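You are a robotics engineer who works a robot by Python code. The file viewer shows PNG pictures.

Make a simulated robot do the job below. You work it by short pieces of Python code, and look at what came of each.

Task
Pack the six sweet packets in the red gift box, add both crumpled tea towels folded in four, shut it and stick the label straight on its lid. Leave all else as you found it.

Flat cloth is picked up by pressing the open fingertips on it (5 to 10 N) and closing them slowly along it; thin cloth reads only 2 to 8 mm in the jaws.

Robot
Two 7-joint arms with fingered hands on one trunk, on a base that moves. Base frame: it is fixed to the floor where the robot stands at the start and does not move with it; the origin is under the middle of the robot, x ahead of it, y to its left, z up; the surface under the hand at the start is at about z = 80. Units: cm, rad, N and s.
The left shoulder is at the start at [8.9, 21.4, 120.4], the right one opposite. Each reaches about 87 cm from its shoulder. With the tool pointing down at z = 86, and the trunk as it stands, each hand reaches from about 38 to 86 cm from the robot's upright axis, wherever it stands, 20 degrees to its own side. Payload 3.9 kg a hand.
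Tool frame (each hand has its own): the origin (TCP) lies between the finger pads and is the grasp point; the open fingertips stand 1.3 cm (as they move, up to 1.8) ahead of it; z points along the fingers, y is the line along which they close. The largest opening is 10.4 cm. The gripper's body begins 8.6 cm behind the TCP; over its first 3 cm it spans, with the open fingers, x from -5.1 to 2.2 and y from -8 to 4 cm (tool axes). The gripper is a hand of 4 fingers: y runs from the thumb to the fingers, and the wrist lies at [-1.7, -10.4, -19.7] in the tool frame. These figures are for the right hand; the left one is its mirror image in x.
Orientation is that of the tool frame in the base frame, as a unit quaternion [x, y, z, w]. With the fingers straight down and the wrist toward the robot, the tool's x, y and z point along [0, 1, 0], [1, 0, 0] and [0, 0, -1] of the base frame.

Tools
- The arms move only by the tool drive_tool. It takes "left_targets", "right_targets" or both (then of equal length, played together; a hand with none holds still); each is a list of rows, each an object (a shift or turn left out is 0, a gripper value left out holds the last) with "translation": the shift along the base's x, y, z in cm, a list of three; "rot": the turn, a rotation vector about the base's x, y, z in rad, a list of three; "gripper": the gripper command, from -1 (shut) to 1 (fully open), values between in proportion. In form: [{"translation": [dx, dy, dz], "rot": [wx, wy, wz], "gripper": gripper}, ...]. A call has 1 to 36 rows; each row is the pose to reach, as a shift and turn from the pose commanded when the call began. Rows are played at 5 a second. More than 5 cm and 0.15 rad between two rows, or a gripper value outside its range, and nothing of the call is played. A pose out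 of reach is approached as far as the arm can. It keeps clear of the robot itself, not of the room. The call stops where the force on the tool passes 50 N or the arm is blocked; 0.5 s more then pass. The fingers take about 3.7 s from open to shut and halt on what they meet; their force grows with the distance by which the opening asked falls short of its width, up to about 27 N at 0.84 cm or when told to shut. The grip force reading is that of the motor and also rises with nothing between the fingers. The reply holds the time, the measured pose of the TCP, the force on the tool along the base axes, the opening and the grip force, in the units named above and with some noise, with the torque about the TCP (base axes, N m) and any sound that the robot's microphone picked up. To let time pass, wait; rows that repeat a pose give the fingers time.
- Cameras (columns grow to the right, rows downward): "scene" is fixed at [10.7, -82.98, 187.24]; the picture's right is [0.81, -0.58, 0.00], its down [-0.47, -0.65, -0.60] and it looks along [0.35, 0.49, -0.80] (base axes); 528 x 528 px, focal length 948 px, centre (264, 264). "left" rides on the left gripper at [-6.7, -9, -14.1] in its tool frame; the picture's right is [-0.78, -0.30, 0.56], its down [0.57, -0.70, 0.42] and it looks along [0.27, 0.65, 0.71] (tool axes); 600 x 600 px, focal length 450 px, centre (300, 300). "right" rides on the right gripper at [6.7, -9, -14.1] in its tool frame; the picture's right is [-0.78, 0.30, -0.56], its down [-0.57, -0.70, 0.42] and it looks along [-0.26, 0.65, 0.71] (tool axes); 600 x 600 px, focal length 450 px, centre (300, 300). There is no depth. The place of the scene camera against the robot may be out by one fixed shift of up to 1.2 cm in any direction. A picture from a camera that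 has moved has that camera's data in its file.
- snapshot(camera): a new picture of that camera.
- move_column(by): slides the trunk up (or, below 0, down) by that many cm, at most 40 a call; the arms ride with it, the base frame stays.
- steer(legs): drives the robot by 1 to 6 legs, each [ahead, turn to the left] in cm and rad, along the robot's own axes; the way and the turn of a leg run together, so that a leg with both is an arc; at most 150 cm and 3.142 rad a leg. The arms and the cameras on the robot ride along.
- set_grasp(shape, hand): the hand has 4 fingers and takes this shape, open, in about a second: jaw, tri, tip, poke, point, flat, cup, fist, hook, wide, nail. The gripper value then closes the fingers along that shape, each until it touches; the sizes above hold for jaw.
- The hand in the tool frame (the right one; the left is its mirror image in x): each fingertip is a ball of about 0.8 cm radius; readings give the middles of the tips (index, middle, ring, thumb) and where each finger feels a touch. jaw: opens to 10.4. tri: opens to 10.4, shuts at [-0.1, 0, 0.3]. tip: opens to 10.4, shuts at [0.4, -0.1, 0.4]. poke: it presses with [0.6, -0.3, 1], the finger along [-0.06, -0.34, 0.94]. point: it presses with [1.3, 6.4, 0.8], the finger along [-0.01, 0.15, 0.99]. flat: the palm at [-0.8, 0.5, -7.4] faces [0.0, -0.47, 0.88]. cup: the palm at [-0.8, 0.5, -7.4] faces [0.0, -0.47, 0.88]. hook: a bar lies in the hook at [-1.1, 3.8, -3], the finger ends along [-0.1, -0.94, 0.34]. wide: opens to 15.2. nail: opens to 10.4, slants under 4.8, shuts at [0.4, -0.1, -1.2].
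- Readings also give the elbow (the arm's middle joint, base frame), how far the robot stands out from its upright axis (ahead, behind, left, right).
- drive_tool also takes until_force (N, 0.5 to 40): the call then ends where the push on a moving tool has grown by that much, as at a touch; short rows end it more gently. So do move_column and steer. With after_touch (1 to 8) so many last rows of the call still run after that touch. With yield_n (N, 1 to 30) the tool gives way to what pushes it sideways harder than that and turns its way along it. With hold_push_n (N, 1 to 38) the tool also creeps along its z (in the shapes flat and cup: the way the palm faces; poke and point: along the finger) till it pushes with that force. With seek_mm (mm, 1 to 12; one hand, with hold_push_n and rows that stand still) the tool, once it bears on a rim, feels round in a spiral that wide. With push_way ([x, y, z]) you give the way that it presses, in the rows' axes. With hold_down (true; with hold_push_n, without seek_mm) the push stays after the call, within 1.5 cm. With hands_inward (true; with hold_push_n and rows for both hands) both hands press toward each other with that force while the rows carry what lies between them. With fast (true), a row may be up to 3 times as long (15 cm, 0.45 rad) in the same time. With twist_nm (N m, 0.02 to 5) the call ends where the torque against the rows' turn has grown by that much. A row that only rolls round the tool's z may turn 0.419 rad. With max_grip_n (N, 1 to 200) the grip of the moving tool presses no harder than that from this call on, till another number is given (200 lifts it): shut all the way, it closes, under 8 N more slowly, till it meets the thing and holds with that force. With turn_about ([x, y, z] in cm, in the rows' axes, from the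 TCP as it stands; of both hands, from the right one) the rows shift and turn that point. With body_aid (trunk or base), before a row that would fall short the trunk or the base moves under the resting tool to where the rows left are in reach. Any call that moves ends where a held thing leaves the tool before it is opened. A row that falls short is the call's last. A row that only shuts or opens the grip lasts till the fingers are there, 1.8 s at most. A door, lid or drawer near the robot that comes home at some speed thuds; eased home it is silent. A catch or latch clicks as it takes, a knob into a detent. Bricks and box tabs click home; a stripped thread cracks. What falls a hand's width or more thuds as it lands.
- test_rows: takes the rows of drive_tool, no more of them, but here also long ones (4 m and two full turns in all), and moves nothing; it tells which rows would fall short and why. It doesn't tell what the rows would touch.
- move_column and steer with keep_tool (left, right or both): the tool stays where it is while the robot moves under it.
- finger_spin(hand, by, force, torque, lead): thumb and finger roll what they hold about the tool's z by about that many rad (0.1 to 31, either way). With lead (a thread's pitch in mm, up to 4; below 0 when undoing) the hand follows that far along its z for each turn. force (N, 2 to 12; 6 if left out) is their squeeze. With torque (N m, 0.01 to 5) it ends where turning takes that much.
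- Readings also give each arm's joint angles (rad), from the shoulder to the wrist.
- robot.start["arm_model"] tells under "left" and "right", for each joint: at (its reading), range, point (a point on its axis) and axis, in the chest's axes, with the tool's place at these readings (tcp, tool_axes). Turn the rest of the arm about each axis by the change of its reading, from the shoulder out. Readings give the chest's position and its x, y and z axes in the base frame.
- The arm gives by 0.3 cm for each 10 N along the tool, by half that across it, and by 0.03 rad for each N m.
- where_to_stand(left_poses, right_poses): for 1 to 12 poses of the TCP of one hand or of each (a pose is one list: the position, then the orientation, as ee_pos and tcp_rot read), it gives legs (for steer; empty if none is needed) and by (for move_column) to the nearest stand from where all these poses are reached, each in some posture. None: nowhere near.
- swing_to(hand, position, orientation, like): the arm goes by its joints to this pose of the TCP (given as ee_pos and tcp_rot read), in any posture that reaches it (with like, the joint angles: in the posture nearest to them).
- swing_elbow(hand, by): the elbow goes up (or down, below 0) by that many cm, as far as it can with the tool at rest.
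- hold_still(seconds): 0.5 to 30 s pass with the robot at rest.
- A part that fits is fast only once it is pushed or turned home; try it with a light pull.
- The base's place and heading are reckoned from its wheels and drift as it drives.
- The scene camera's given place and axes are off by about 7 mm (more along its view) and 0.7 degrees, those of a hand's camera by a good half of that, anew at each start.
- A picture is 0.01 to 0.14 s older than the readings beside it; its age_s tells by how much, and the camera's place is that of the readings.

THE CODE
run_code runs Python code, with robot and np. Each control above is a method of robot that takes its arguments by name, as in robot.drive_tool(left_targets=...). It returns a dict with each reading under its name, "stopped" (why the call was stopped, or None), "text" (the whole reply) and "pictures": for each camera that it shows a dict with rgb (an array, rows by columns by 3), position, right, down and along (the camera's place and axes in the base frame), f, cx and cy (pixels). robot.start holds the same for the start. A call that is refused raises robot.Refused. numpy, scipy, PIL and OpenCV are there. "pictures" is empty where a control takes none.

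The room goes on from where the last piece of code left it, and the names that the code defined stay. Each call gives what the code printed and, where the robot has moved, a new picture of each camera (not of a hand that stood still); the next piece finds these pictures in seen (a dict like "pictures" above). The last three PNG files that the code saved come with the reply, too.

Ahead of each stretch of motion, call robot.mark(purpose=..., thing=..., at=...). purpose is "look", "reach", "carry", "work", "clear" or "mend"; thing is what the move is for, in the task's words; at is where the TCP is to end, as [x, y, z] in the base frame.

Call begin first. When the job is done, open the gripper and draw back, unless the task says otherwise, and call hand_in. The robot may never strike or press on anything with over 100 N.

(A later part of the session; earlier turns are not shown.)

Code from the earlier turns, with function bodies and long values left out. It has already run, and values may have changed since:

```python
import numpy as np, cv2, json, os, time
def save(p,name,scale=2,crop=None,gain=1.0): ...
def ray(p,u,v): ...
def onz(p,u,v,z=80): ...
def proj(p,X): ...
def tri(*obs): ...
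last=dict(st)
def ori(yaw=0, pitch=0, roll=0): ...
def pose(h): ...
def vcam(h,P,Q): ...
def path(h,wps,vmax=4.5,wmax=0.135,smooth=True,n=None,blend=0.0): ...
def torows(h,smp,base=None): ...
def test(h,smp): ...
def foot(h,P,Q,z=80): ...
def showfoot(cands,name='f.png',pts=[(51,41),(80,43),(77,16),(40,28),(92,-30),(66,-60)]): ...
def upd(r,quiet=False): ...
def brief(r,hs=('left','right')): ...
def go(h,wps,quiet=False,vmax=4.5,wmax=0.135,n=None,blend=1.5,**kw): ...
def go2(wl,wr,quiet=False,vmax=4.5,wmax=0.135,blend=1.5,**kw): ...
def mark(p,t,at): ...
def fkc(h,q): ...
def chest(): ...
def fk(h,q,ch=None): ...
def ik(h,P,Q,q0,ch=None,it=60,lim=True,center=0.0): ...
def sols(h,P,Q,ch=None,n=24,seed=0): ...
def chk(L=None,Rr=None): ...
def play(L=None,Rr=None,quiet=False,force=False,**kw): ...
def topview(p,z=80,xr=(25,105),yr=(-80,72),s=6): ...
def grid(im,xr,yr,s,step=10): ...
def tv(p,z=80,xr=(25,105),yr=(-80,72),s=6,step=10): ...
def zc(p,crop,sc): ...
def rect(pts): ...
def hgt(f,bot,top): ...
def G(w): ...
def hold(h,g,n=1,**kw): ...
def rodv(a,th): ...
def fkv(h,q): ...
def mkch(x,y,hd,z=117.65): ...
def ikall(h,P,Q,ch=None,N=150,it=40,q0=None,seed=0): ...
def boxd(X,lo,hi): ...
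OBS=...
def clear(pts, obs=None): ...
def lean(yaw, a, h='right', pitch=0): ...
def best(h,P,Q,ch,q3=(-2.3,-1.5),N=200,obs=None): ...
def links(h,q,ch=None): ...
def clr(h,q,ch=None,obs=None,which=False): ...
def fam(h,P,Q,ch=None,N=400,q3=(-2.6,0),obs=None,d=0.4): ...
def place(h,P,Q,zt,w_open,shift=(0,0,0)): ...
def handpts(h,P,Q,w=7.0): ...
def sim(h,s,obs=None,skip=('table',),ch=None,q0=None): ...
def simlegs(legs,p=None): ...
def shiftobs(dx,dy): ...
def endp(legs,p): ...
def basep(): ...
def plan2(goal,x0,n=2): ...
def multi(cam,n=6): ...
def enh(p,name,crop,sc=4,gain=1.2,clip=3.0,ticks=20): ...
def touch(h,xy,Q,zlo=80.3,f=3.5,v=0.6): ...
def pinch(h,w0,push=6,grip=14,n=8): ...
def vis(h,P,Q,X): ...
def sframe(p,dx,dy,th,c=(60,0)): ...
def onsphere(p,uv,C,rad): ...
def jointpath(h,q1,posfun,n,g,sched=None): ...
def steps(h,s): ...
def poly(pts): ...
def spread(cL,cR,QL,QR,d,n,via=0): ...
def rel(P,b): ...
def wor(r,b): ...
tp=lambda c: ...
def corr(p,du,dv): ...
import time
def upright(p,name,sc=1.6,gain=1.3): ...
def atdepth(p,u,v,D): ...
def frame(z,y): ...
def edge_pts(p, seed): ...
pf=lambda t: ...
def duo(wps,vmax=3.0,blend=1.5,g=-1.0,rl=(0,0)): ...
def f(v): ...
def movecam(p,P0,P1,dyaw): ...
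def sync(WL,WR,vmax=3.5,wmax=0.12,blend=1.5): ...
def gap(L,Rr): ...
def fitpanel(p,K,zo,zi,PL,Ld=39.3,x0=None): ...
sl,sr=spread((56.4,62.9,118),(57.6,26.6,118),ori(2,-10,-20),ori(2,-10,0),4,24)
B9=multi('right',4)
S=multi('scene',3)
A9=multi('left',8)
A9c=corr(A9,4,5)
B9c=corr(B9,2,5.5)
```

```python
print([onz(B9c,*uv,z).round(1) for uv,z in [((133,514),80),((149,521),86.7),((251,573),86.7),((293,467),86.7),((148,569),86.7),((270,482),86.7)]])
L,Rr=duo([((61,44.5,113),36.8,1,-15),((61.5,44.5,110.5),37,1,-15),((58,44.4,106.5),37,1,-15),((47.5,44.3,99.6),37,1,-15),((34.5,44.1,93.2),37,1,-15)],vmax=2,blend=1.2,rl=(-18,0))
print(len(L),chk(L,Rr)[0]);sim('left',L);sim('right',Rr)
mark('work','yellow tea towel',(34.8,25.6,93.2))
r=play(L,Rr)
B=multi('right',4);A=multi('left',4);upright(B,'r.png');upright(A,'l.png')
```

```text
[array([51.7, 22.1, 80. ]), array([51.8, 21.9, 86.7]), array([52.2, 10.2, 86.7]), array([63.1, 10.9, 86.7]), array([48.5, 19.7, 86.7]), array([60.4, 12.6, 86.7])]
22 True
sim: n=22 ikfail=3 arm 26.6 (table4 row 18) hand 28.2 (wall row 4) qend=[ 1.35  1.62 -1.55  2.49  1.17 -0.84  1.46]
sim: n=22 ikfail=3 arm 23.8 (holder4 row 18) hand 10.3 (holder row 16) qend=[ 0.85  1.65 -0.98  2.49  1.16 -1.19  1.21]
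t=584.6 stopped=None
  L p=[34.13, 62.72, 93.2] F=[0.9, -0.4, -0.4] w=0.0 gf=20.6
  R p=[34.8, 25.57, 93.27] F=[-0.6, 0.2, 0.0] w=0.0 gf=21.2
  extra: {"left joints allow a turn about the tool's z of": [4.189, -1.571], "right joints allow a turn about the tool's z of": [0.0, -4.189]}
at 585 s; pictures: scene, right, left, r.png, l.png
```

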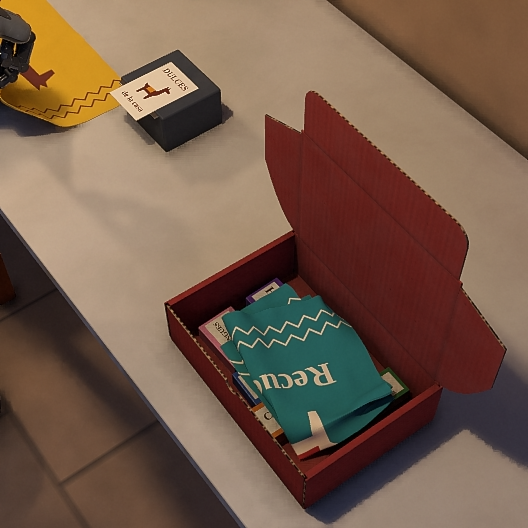

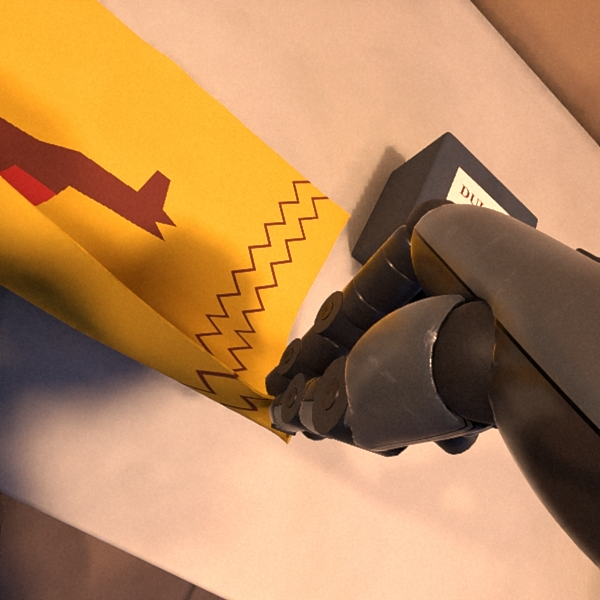

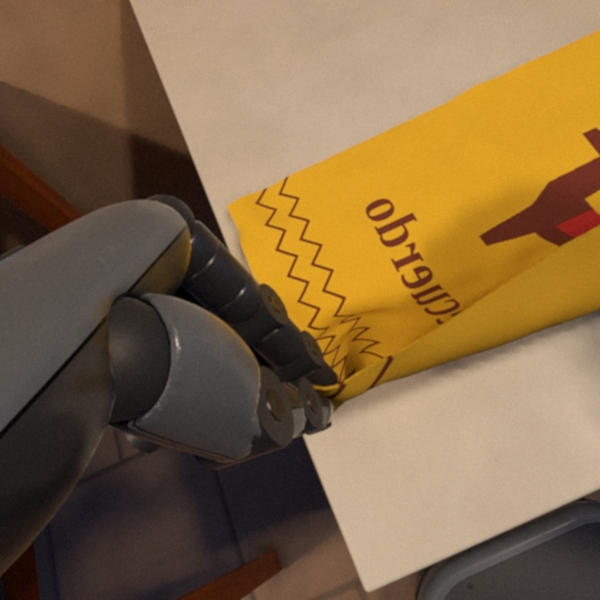

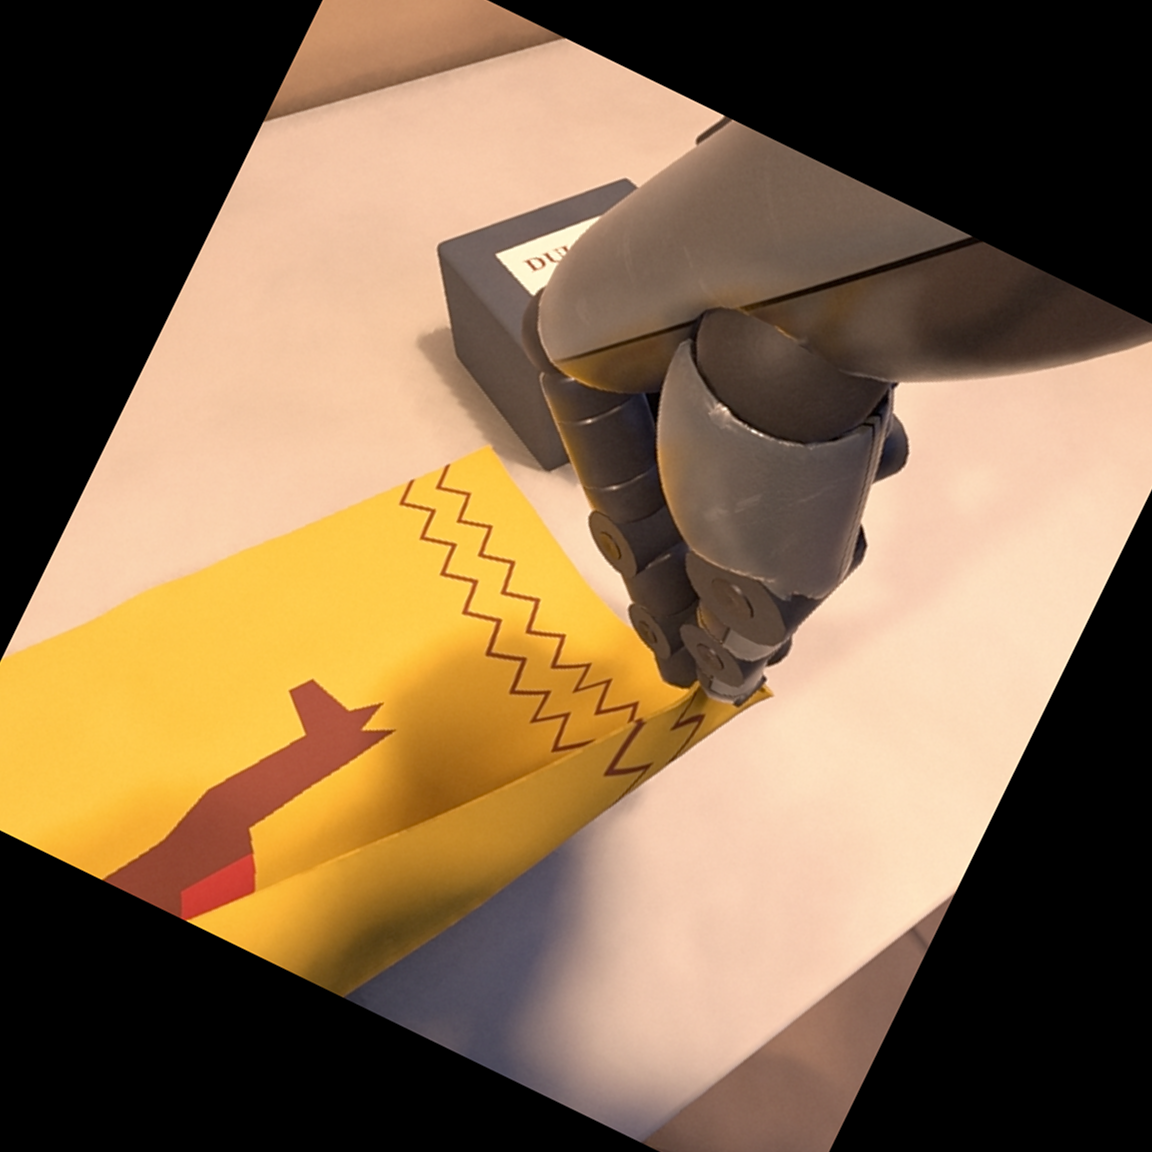

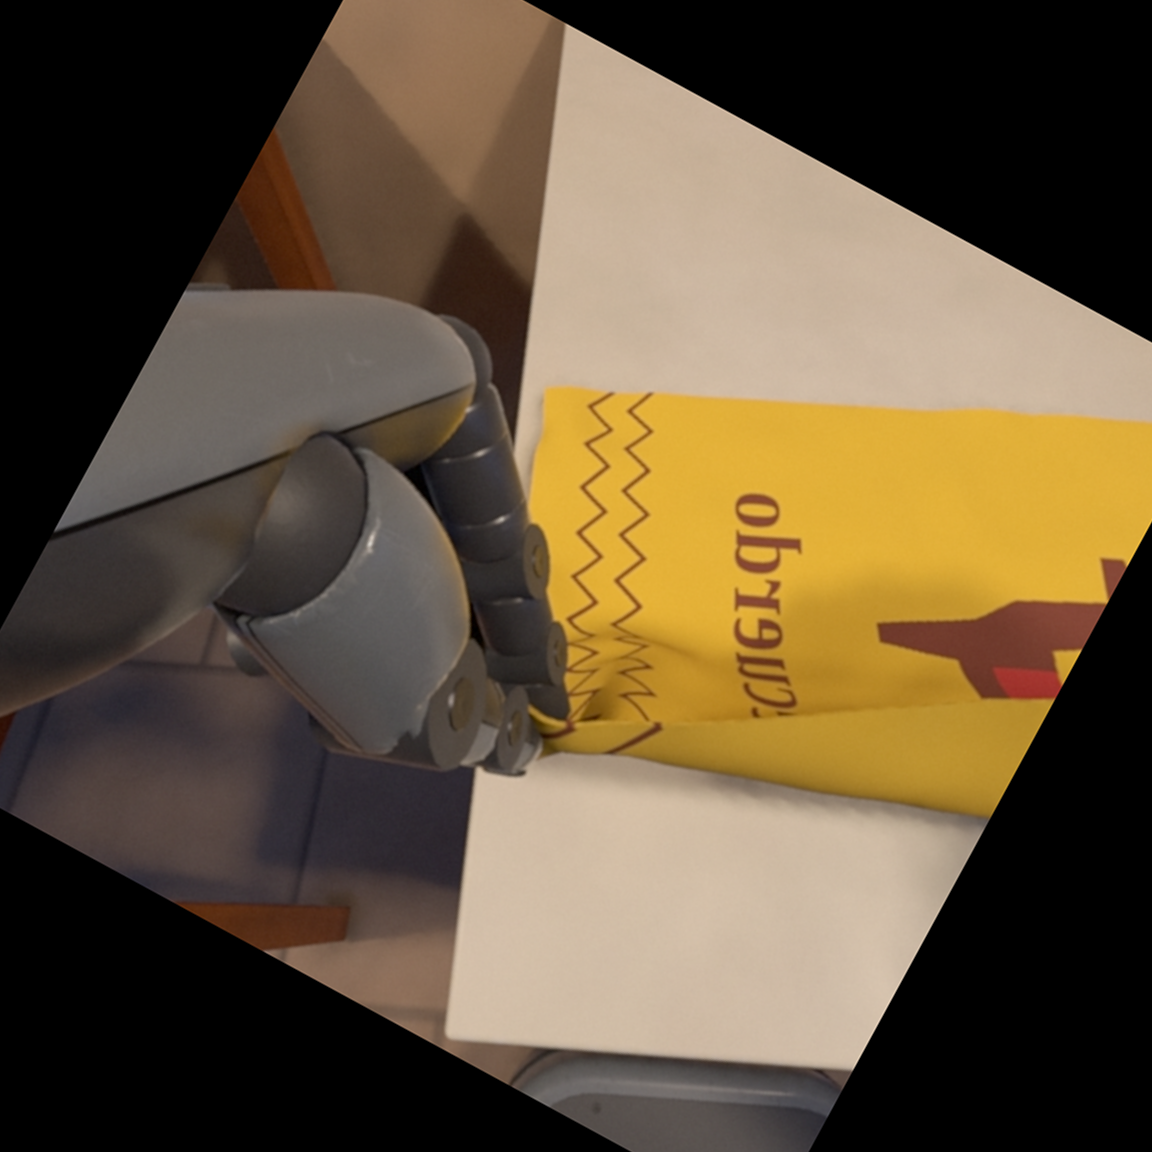

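```python
Bc=corr(B,2,5.5);Ac=corr(A,4,5)
print('R',[onz(Bc,*uv,80.3).round(1) for uv in [(349,214),(310,180),(200,88),(101,2),(305,305)]])
print('L',[onz(Ac,*uv,80.3).round(1) for uv in [(228,207),(288,176),(400,123),(598,32),(245,265)]])
```

```text
R [array([54.1, 23.9, 80.3]), array([54.1, 28.2, 80.3]), array([53.8, 39. , 80.3]), array([53.8, 47.4, 80.3]), array([44.7, 23.3, 80.3])]
L [array([55.2, 64.5, 80.3]), array([55.6, 58.8, 80.3]), array([55.8, 48.3, 80.3]), array([55.9, 30.4, 80.3]), array([49.1, 64.9, 80.3])]
at 585 s; pictures: none, as the robot has not moved
```

```python
OBS['holder']=([51.5,9.5,80],[63.5,22.2,86.8]);OBS['label']=([48.3,11.3,86.3],[52,19.9,86.9])
L,Rr=duo([((38.8,44.15,93.0),37,1,-17,(-18,-3)),((42.6,44.2,91.7),37,1,-20,(-17,-8)),((47.2,44.2,88.4),37,0.5,-23,(-16,-15)),((50.5,44.2,85.2),37,0,-23,(-15,-20)),((52.0,44.2,82.6),37,0,-21,(-14,-22))],vmax=2,blend=1.0)
print(len(L),chk(L,Rr)[0]);sim('left',L);sim('right',Rr)
ring=np.array([[-3,-0.66,-5.4],[-3.5,2,-4.2],[-3.6,4.5,-5],[-3.6,3.5,-8]])
print([round(float((boxd(p+Q.apply(ring),*OBS['holder'])-1.2).min()),1) for p,Q,g in Rr])
```

```text
12 True
sim: n=12 ikfail=0 arm 12.6 (table1 row 11) hand 35.7 (wall row 11) qend=[ 0.47  0.36 -0.35  1.63  0.57 -1.57  0.61]
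sim: n=12 ikfail=0 arm 10.2 (holder4 row 11) hand 0.2 (holder row 10) qend=[ 0.55  0.56 -0.64  1.64  0.34 -1.72  0.53]
[13.0, 11.5, 10.0, 8.5, 7.1, 5.9, 4.7, 3.6, 2.5, 1.5, 0.7, 0.6]
at 585 s; pictures: scene
```

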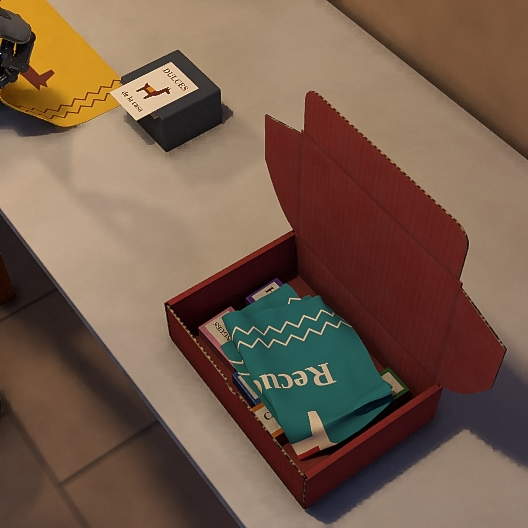

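```python
L,Rr=duo([((38.8,44.15,93.0),37,1,-17,(-18,-6)),((42.6,44.25,91.7),37,1,-19,(-17,-14)),((47.2,44.35,88.4),36.9,0.5,-21,(-16,-25)),((50.5,44.4,85.2),36.9,0,-21,(-15,-33)),((52.0,44.4,82.7),36.9,0,-20,(-14,-35))],vmax=2,blend=1.0)
print(len(L),chk(L,Rr)[0]);sim('right',Rr)
print([round(float((boxd(p+Q.apply(ring),*OBS['holder'])-1.2).min()),1) for p,Q,g in Rr])
X,ra=handpts('right',Rr[-1][0],Rr[-1][1],3.4);print((boxd(X,*OBS['holder'])-ra).round(1),(X[:,2]-ra).round(1))
```

```text
12 True
sim: n=12 ikfail=0 arm 11.5 (holder4 row 11) hand 1.5 (holder row 10) qend=[ 0.64  0.58 -0.84  1.62  0.26 -1.76  0.54]
[13.0, 11.6, 10.2, 8.9, 7.6, 6.5, 5.5, 4.6, 3.7, 2.9, 2.2, 2.1]
[ 5.9  8.2  4.9  7.2  7.3  9.4  6.8  8.7  5.6  3.6  1.5  3.6  1.8  4.6  3.3 16.9 10.2] [89.8 91.7 88.1 90.  88.1 90.  86.4 88.3 81.7 82.9 84.3 80.1 81.3 85.  82.5 90.7 92.2]
at 585 s; pictures: scene
```

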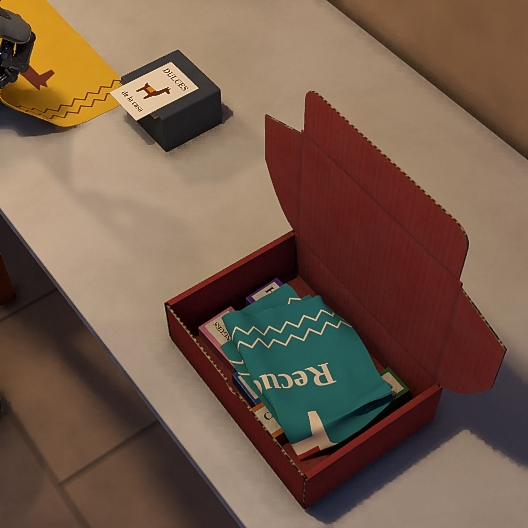

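```python
mark('work','yellow tea towel',(52,25.95,82.7))
r=play(L,Rr)
B=multi('right',4);A=multi('left',4);upright(B,'r.png');upright(A,'l.png');S=multi('scene',3);enh(S,'s.png',(0,0,260,200),sc=4)
```

```text
t=587.8 stopped=None
  L p=[52.0, 62.71, 82.81] F=[0.5, -0.8, -0.2] w=0.0 gf=21.4
  R p=[51.98, 26.03, 82.66] F=[-0.5, 0.6, -0.6] w=0.0 gf=21.2
  extra: {"left joints allow a turn about the tool's z of": [1.745, -1.047], "right joints allow a turn about the tool's z of": [1.745, -1.92]}
at 588 s; pictures: scene, right, left, r.png, l.png, s.png
```

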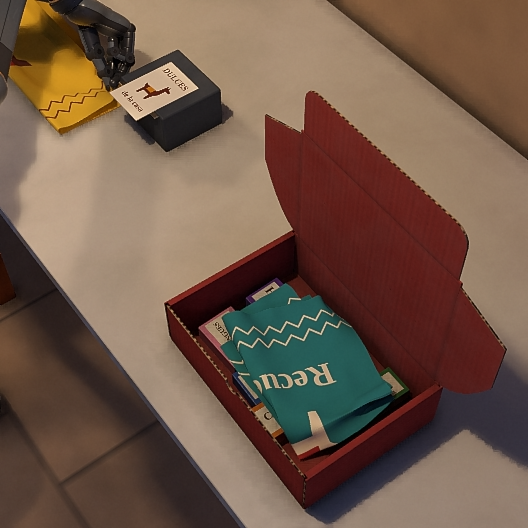

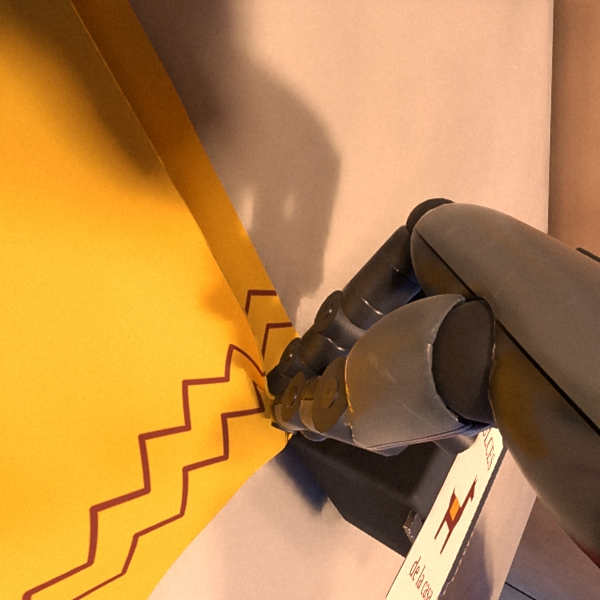

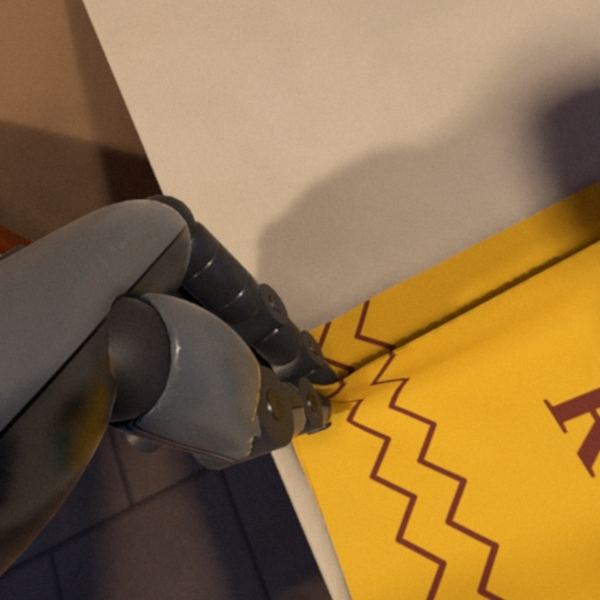

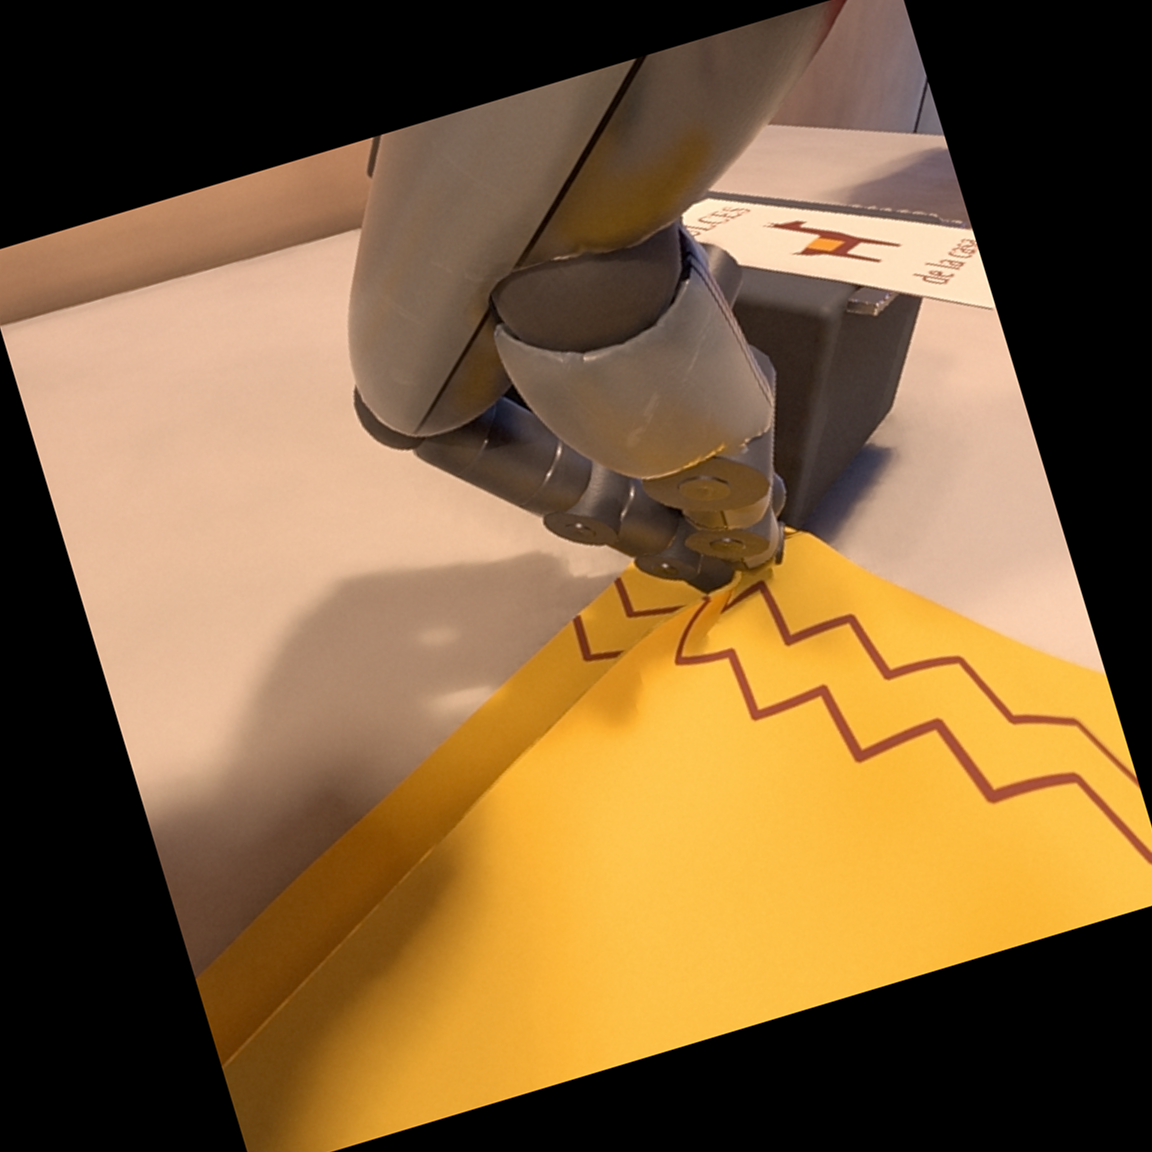

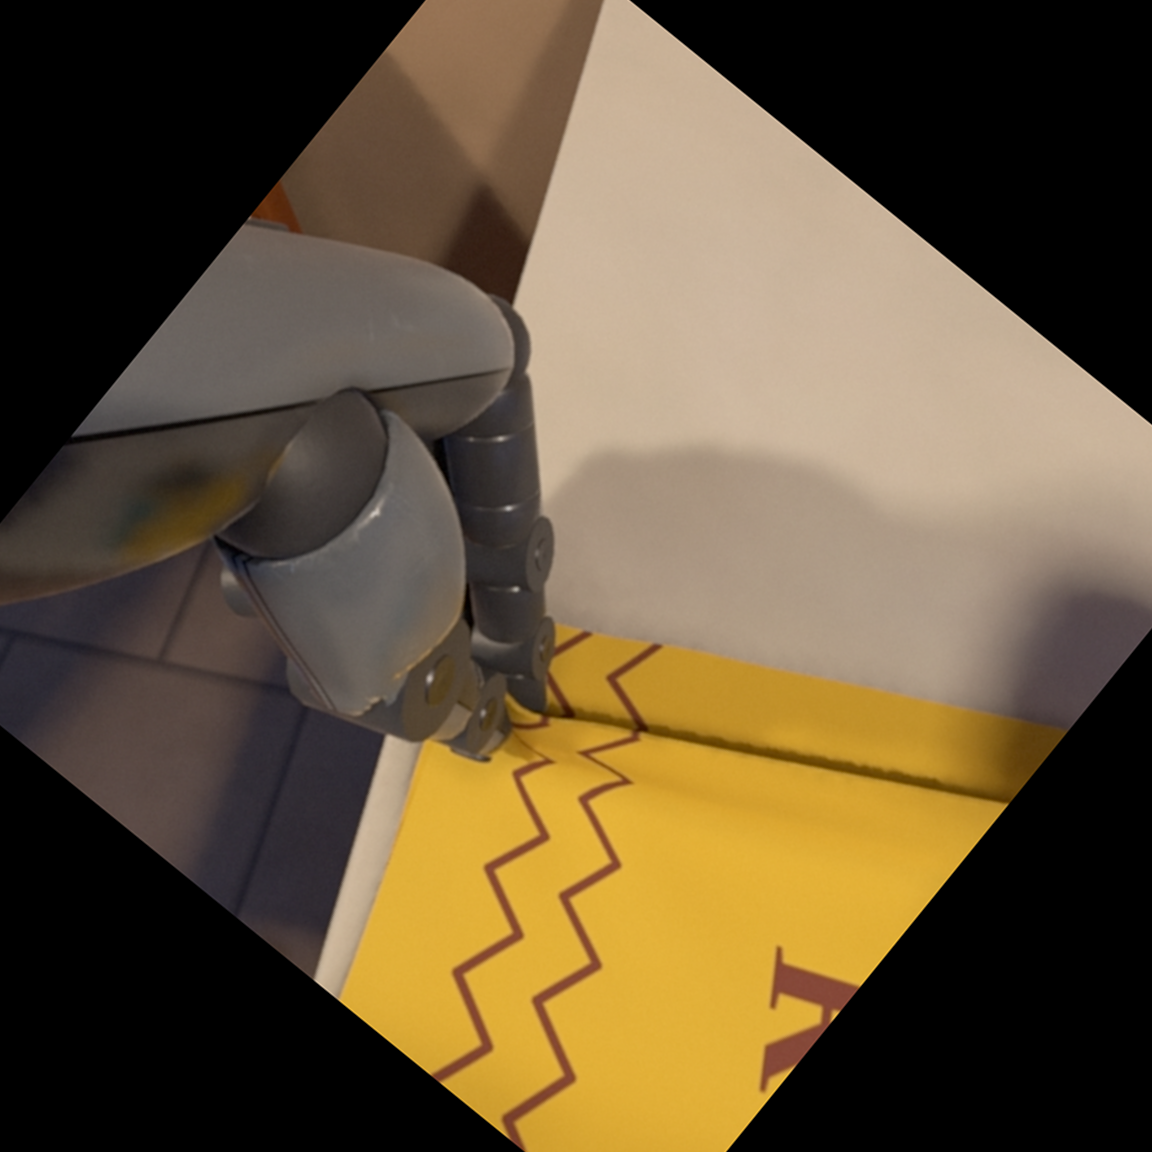

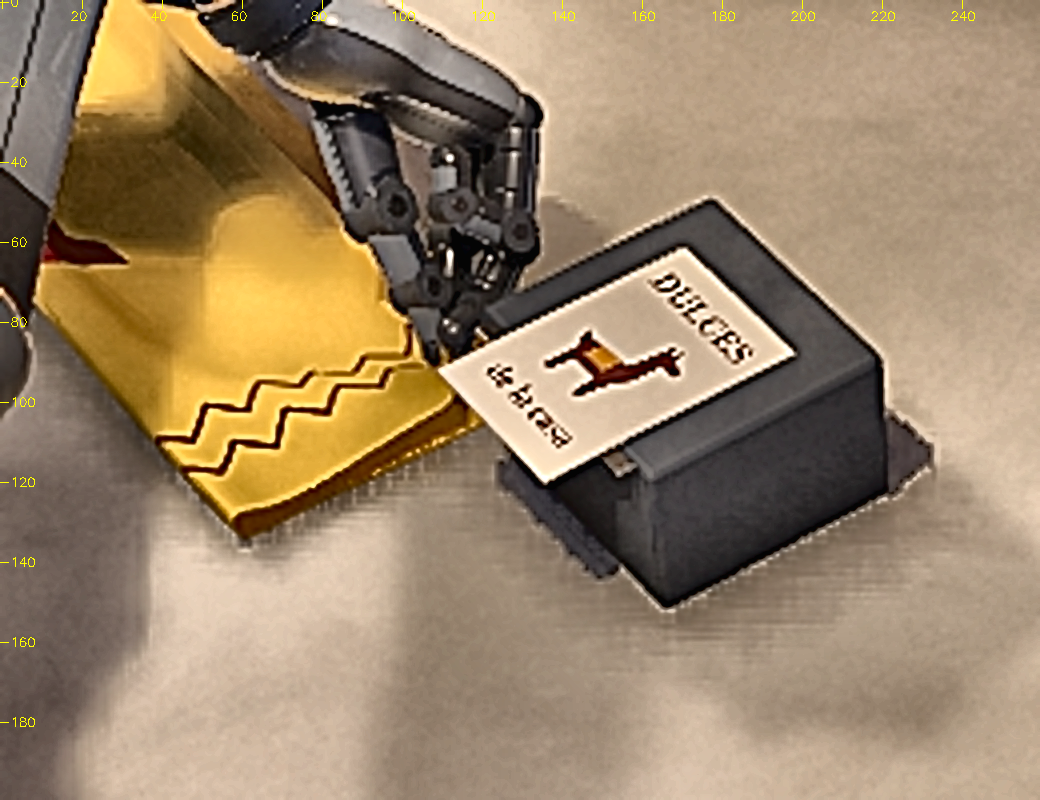

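```python
Bc=corr(B,2,5.5);Ac=corr(A,4,5)
print('R far',[onz(Bc,*uv,80.3).round(1) for uv in [(275,291),(200,150),(130,10)]])
print('L far',[onz(Ac,*uv,80.3).round(1) for uv in [(369,300),(480,243),(598,183)]])
for z in (81.5,82.5):
  print(z,'R top',[onz(Bc,*uv,z).round(1) for uv in [(245,320),(165,180),(75,5)]])
  print(z,'L top',[onz(Ac,*uv,z).round(1) for uv in [(394,348),(490,296),(598,240)]])
```

```text
R far [array([54.4, 28.6, 80.3]), array([54.2, 35. , 80.3]), array([54.2, 39.1, 80.3])]
L far [array([55.1, 58.5, 80.3]), array([55.1, 52.9, 80.3]), array([55.2, 47.3, 80.3])]
81.5 R top [array([51.9, 29.7, 81.5]), array([51.9, 35.4, 81.5]), array([52.2, 39.6, 81.5])]
81.5 L top [array([52.3, 58.6, 81.5]), array([52.5, 54.2, 81.5]), array([52.6, 49.4, 81.5])]
82.5 R top [array([51.4, 30.6, 82.5]), array([51.4, 35.7, 82.5]), array([51.6, 39.6, 82.5])]
82.5 L top [array([52.1, 58.7, 82.5]), array([52.3, 54.5, 82.5]), array([52.4, 50. , 82.5])]
at 588 s; pictures: none, as the robot has not moved
```

```python
L,Rr=duo([((53.9,44.4,82.7),36.9,0,-20,(-14,-35))],vmax=1.2,blend=0)
sim('right',Rr)
mark('work','yellow tea towel',(53.9,25.95,82.7))
gl=G(3.2)
L2=L+[(L[-1][0]+[0,0,0.3],L[-1][1],gl)]*3+[(L[-1][0]+[0.3,0,1.5],L[-1][1],gl),(L[-1][0]+[0.6,0,4],L[-1][1],gl),(L[-1][0]+[0.6,0,7],L[-1][1],gl)]
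R2=Rr+[(Rr[-1][0]+[0,0,0.4],Rr[-1][1],gl)]*3+[(Rr[-1][0]+[0.3,0.2,1.6],Rr[-1][1],gl),(Rr[-1][0]+[0.6,0.6,4],Rr[-1][1],gl),(Rr[-1][0]+[0.6,1.2,7],Rr[-1][1],gl)]
r=play(L2,R2)
B=multi('right',4);A=multi('left',4);upright(B,'r.png');upright(A,'l.png');S=multi('scene',3);enh(S,'s.png',(0,0,260,200),sc=4)
```

```text
sim: n=3 ikfail=0 arm 11.4 (holder4 row 2) hand 1.5 (holder row 2) qend=[ 0.71  0.58 -0.88  1.54  0.32 -1.72  0.55]
t=590.3 stopped=None
  L p=[54.58, 62.89, 89.64] F=[0.9, -0.6, -0.3] w=3.26 gf=0.1
  R p=[54.54, 27.06, 89.72] F=[-0.9, 0.3, -0.3] w=3.26 gf=0.0
  extra: {"left joints allow a turn about the tool's z of": [1.745, -1.92], "right joints allow a turn about the tool's z of": [0.524, -1.745]}
at 590 s; pictures: scene, right, left, r.png, l.png, s.png
```

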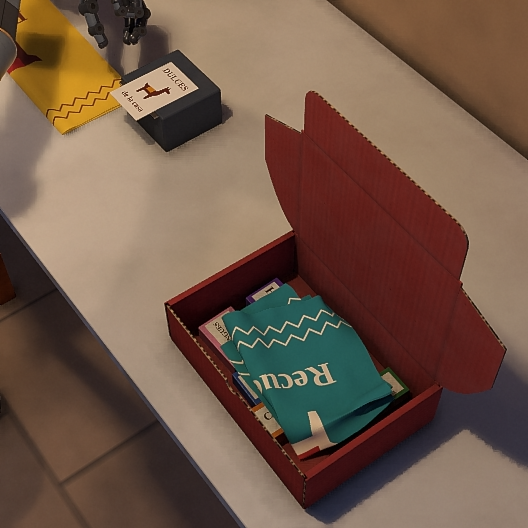

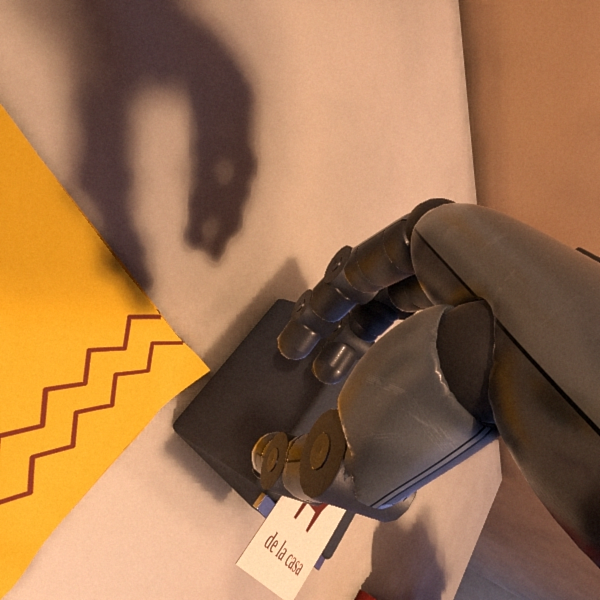

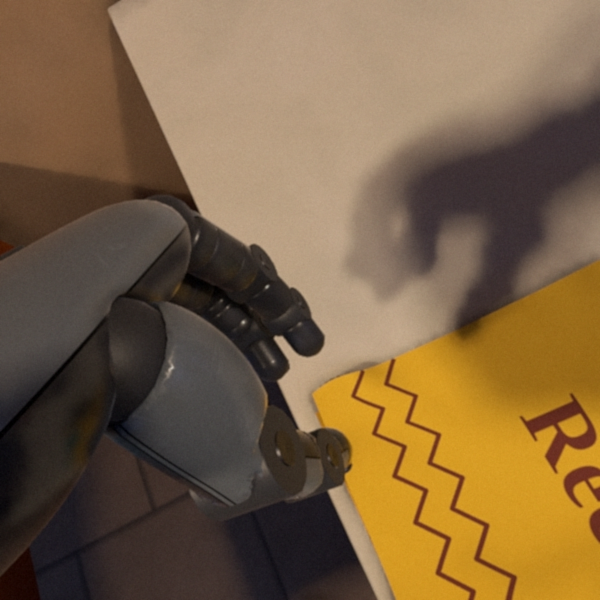

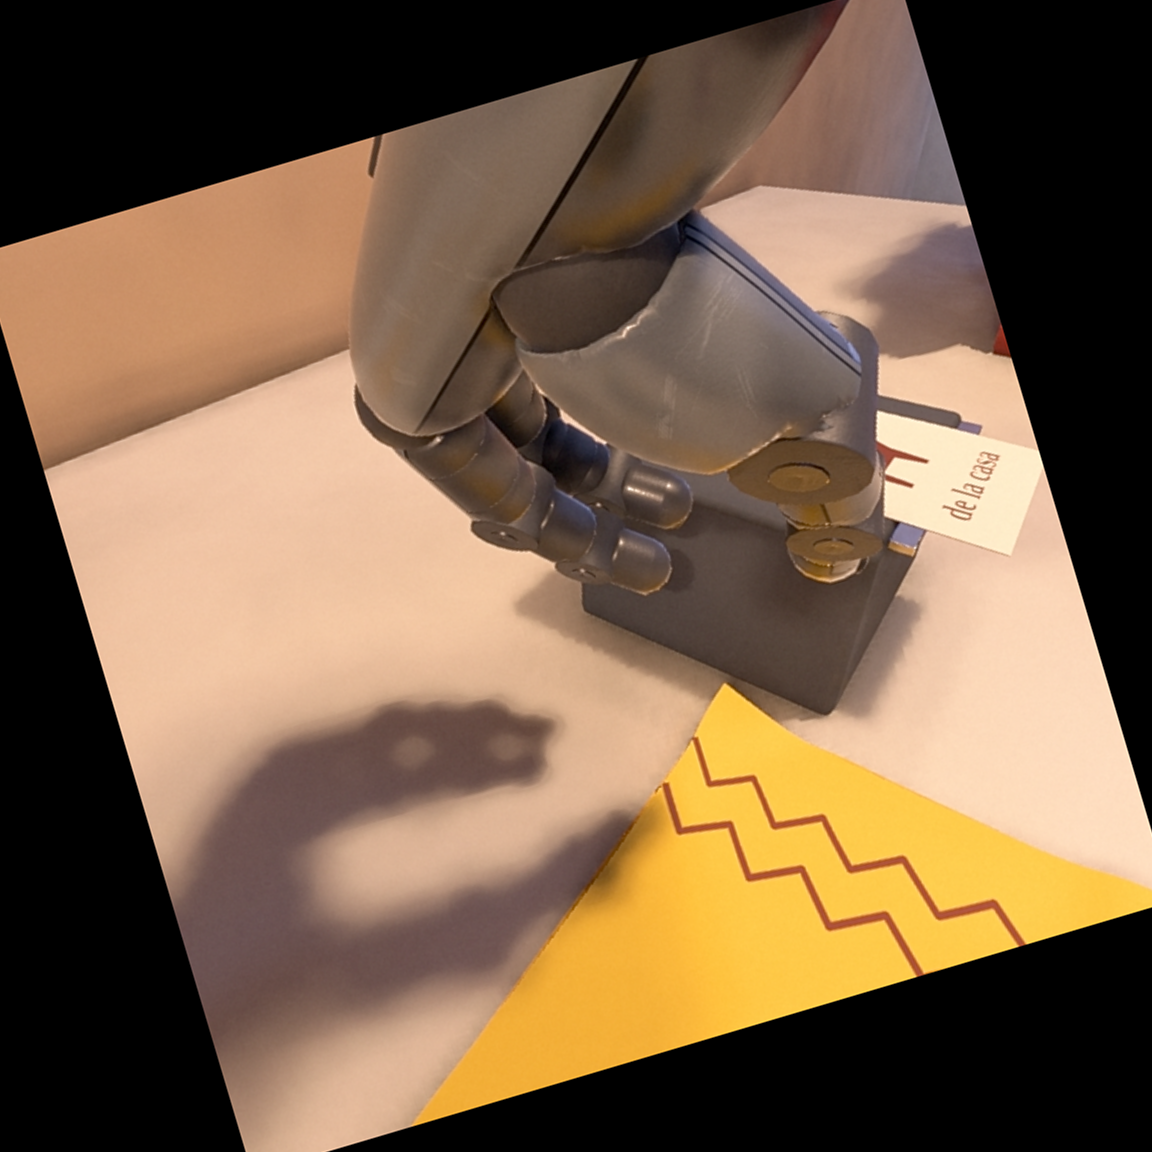

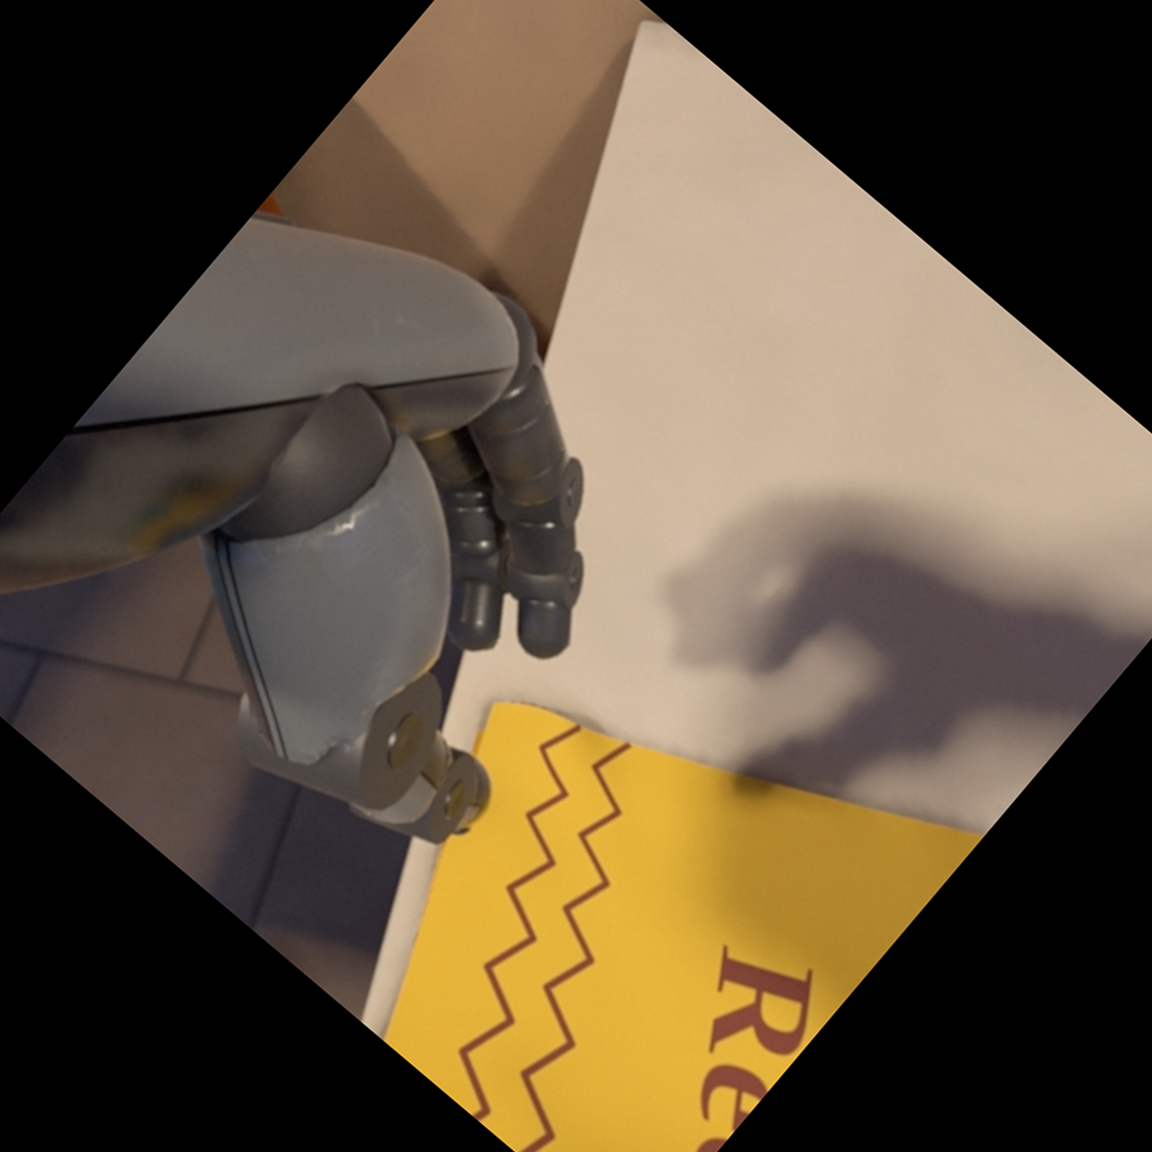

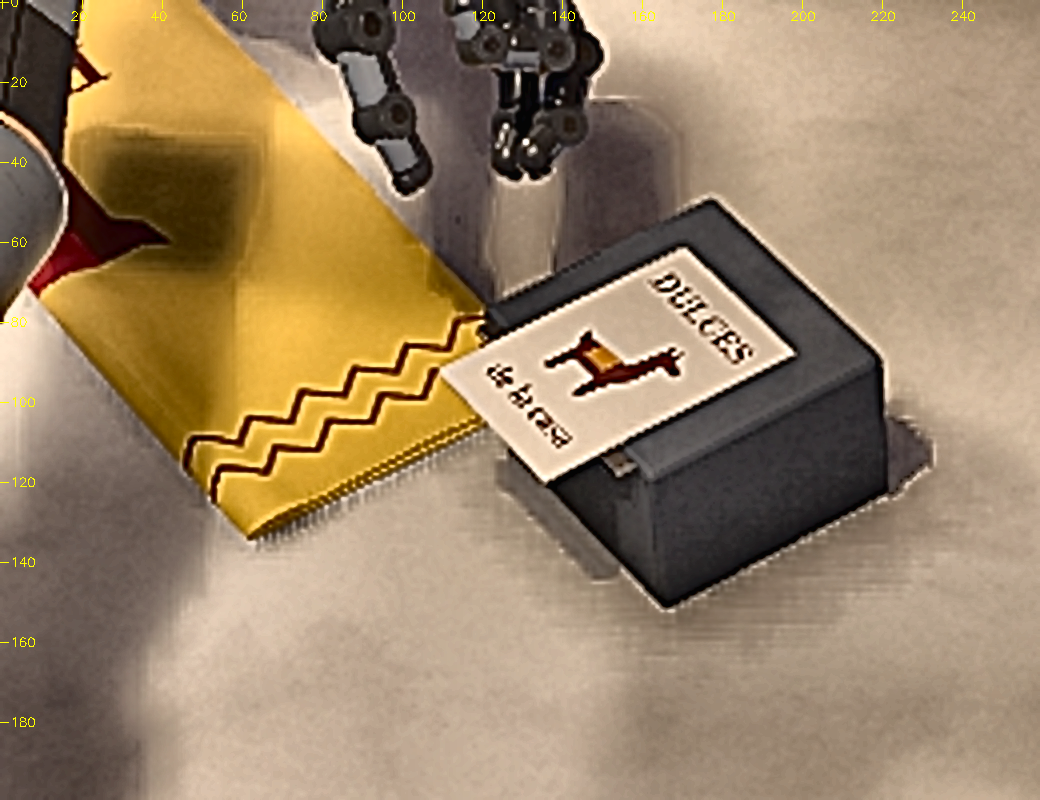

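```python
Bc=corr(B,2,5.5);Ac=corr(A,4,5)
print('R',[onz(Bc,*uv,80.6).round(1) for uv in [(210,370),(1,105),(160,410),(60,525),(8,595)]])
print('L',[onz(Ac,*uv,80.6).round(1) for uv in [(313,394),(598,260),(352,490),(393,597)]])
Sc=sframe(S,-4.75,0.4,0.8);print('S',[onz(Sc,*uv,80.4).round(1) for uv in [(62,134),(8,73),(119,106),(118,77),(52,1)]],onz(Sc,166,151,80))
X=[(47.5,44,84),(47.5,44,95),(55,44,90),(47.5,44,105),(55,55,81)]
for P,Q in (((36,75,98),ori(-70,0,0)),((36,75,98),ori(-80,10,0)),((36,75,98),ori(-60,10,-25)),((37,73,98),ori(-70,15,-20))):
    L=path('left',[((46,70,97),ori(-30,-10,-12),G(4)),(P,Q,G(4))],3.5,0.12,blend=2)
    print(chk(L)[0],vis('left',P,Q,X)[0]);sim('left',L)
print([k for k in last.keys()])
```

```text
R [array([54.9, 23.3, 80.6]), array([54.4, 39. , 80.6]), array([51.5, 24. , 80.6]), array([44.8, 23.6, 80.6]), array([41.6, 23.1, 80.6])]
L [array([55.9, 63.9, 80.6]), array([55.6, 46.2, 80.6]), array([50.3, 64.1, 80.6]), array([44.9, 64.4, 80.6])]
S [array([41.3, 21.7, 80.4]), array([40.5, 39.4, 80.4]), array([51.8, 22.1, 80.4]), array([55.1, 28.2, 80.4]), array([55.2, 52.2, 80.4])] [53.03  9.57 80.  ]
True [ True  True  True False False]
sim: n=13 ikfail=0 arm 16.9 (table1 row 0) hand 34.2 (wall row 0) qend=[ 0.13  0.67  0.27  2.28  1.44 -1.88 -0.58]
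True [False  True False  True False]
sim: n=14 ikfail=0 arm 16.9 (table1 row 0) hand 34.3 (wall row 0) qend=[ 0.14  0.62  0.35  2.17  1.62 -1.91 -0.77]
True [ True  True  True  True False]
sim: n=12 ikfail=0 arm 16.9 (table1 row 0) hand 34.2 (wall row 0) qend=[ 0.2   0.56  0.37  2.02  1.66 -1.97 -0.35]
True [False  True False  True False]
sim: n=13 ikfail=0 arm 16.9 (table1 row 0) hand 34.3 (wall row 0) qend=[ 0.24  0.55  0.32  1.98  1.7  -1.97 -0.5 ]
['stopped', 'text', 'time_s', 'left_ee_pos', 'left_tcp_rot', 'left_contact_force', 'left_torque', 'left_gripper_width', 'left_gripper_force', 'left_shape', 'left_fingertips', 'left_joint angles', 'left_elbow', 'right_ee_pos', 'right_tcp_rot', 'right_contact_force', 'right_torque', 'right_gripper_width', 'right_gripper_force', 'right_shape', 'right_fingertips', 'right_joint angles', 'right_elbow', 'trunk travel left (down, up)', 'robot x, y, heading', 'stands out', 'chest position', 'chest axes', 'pictures', 'arm_model', 'right hand out of reach, approached as far as the arm can', "left joints allow a turn about the tool's z of", "right joints allow a turn about the tool's z of", 'left_mean force', 'left_touch', 'right_mean force', 'stopped in row 5 (left hand)', 'cut short', 'right_touch', 'stopped in row 4 (right hand)', 'stopped in row 3 (right hand)', 'stopped in row 2 (right hand)', 'stopped in row 5 (right hand)', 'stopped in row 3 (left hand)', 'stopped in row 4 (left hand)', 'stopped in row 7 (left hand)', 'stopped in row 6 (right hand)']
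at 590 s; pictures: scene
```

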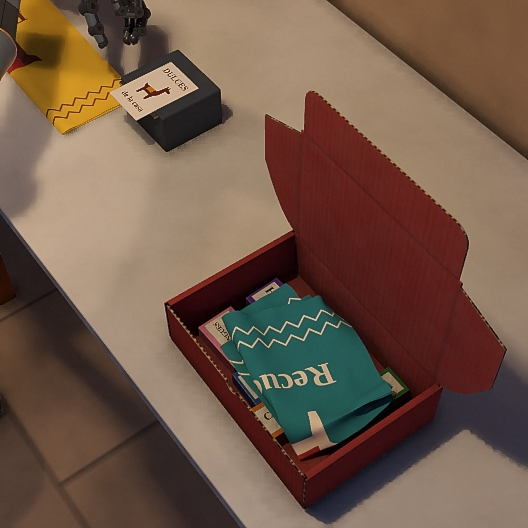

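```python
WL=[((46,70,97),ori(-28,-8,-16),G(4)),((36,75,98),ori(-60,10,-25),G(4))]
WR=[((51,36,91),ori(48,-9,-14),G(7)),((47.6,43.9,84.5),ori(90,0,0),G(9.5))]
L,Rr=sync(WL,WR,3.5,0.12,2.0)
print(len(L),chk(L,Rr)[0],gap(L,Rr).min());sim('left',L);sim('right',Rr,skip=())
mark('reach','yellow tea towel',(47.6,43.9,81.5))
r=play(L,Rr)
print(r['right_fingertips'])
B=multi('right',4);A=multi('left',4);upright(B,'r.png');upright(A,'l.png')
```

```text
15 True 16.603208260071966
sim: n=15 ikfail=0 arm 16.7 (table1 row 0) hand 33.9 (wall row 0) qend=[ 0.2   0.56  0.37  2.02  1.66 -1.98 -0.35]
sim: n=15 ikfail=0 arm 14.8 (table0 row 14) hand 3.3 (table row 14) qend=[ 0.63  0.61 -0.65  1.75  1.29 -1.32 -0.7 ]
t=594.0 stopped=None
  L p=[35.91, 75.03, 98.03] F=[0.8, -0.5, -0.4] w=3.94 gf=0.1
  R p=[47.64, 43.94, 84.49] F=[-1.4, -0.2, -0.2] w=9.57 gf=0.0
  extra: {"left joints allow a turn about the tool's z of": [2.443, -3.316], "right joints allow a turn about the tool's z of": [2.618, -2.618]}
[[1.22, 5.46, 0.4], [-1.15, 5.44, 0.38], [-2.94, -0.72, -5.35], [-0.03, -5.59, 0.16]]
at 594 s; pictures: scene, right, left, r.png, l.png
```

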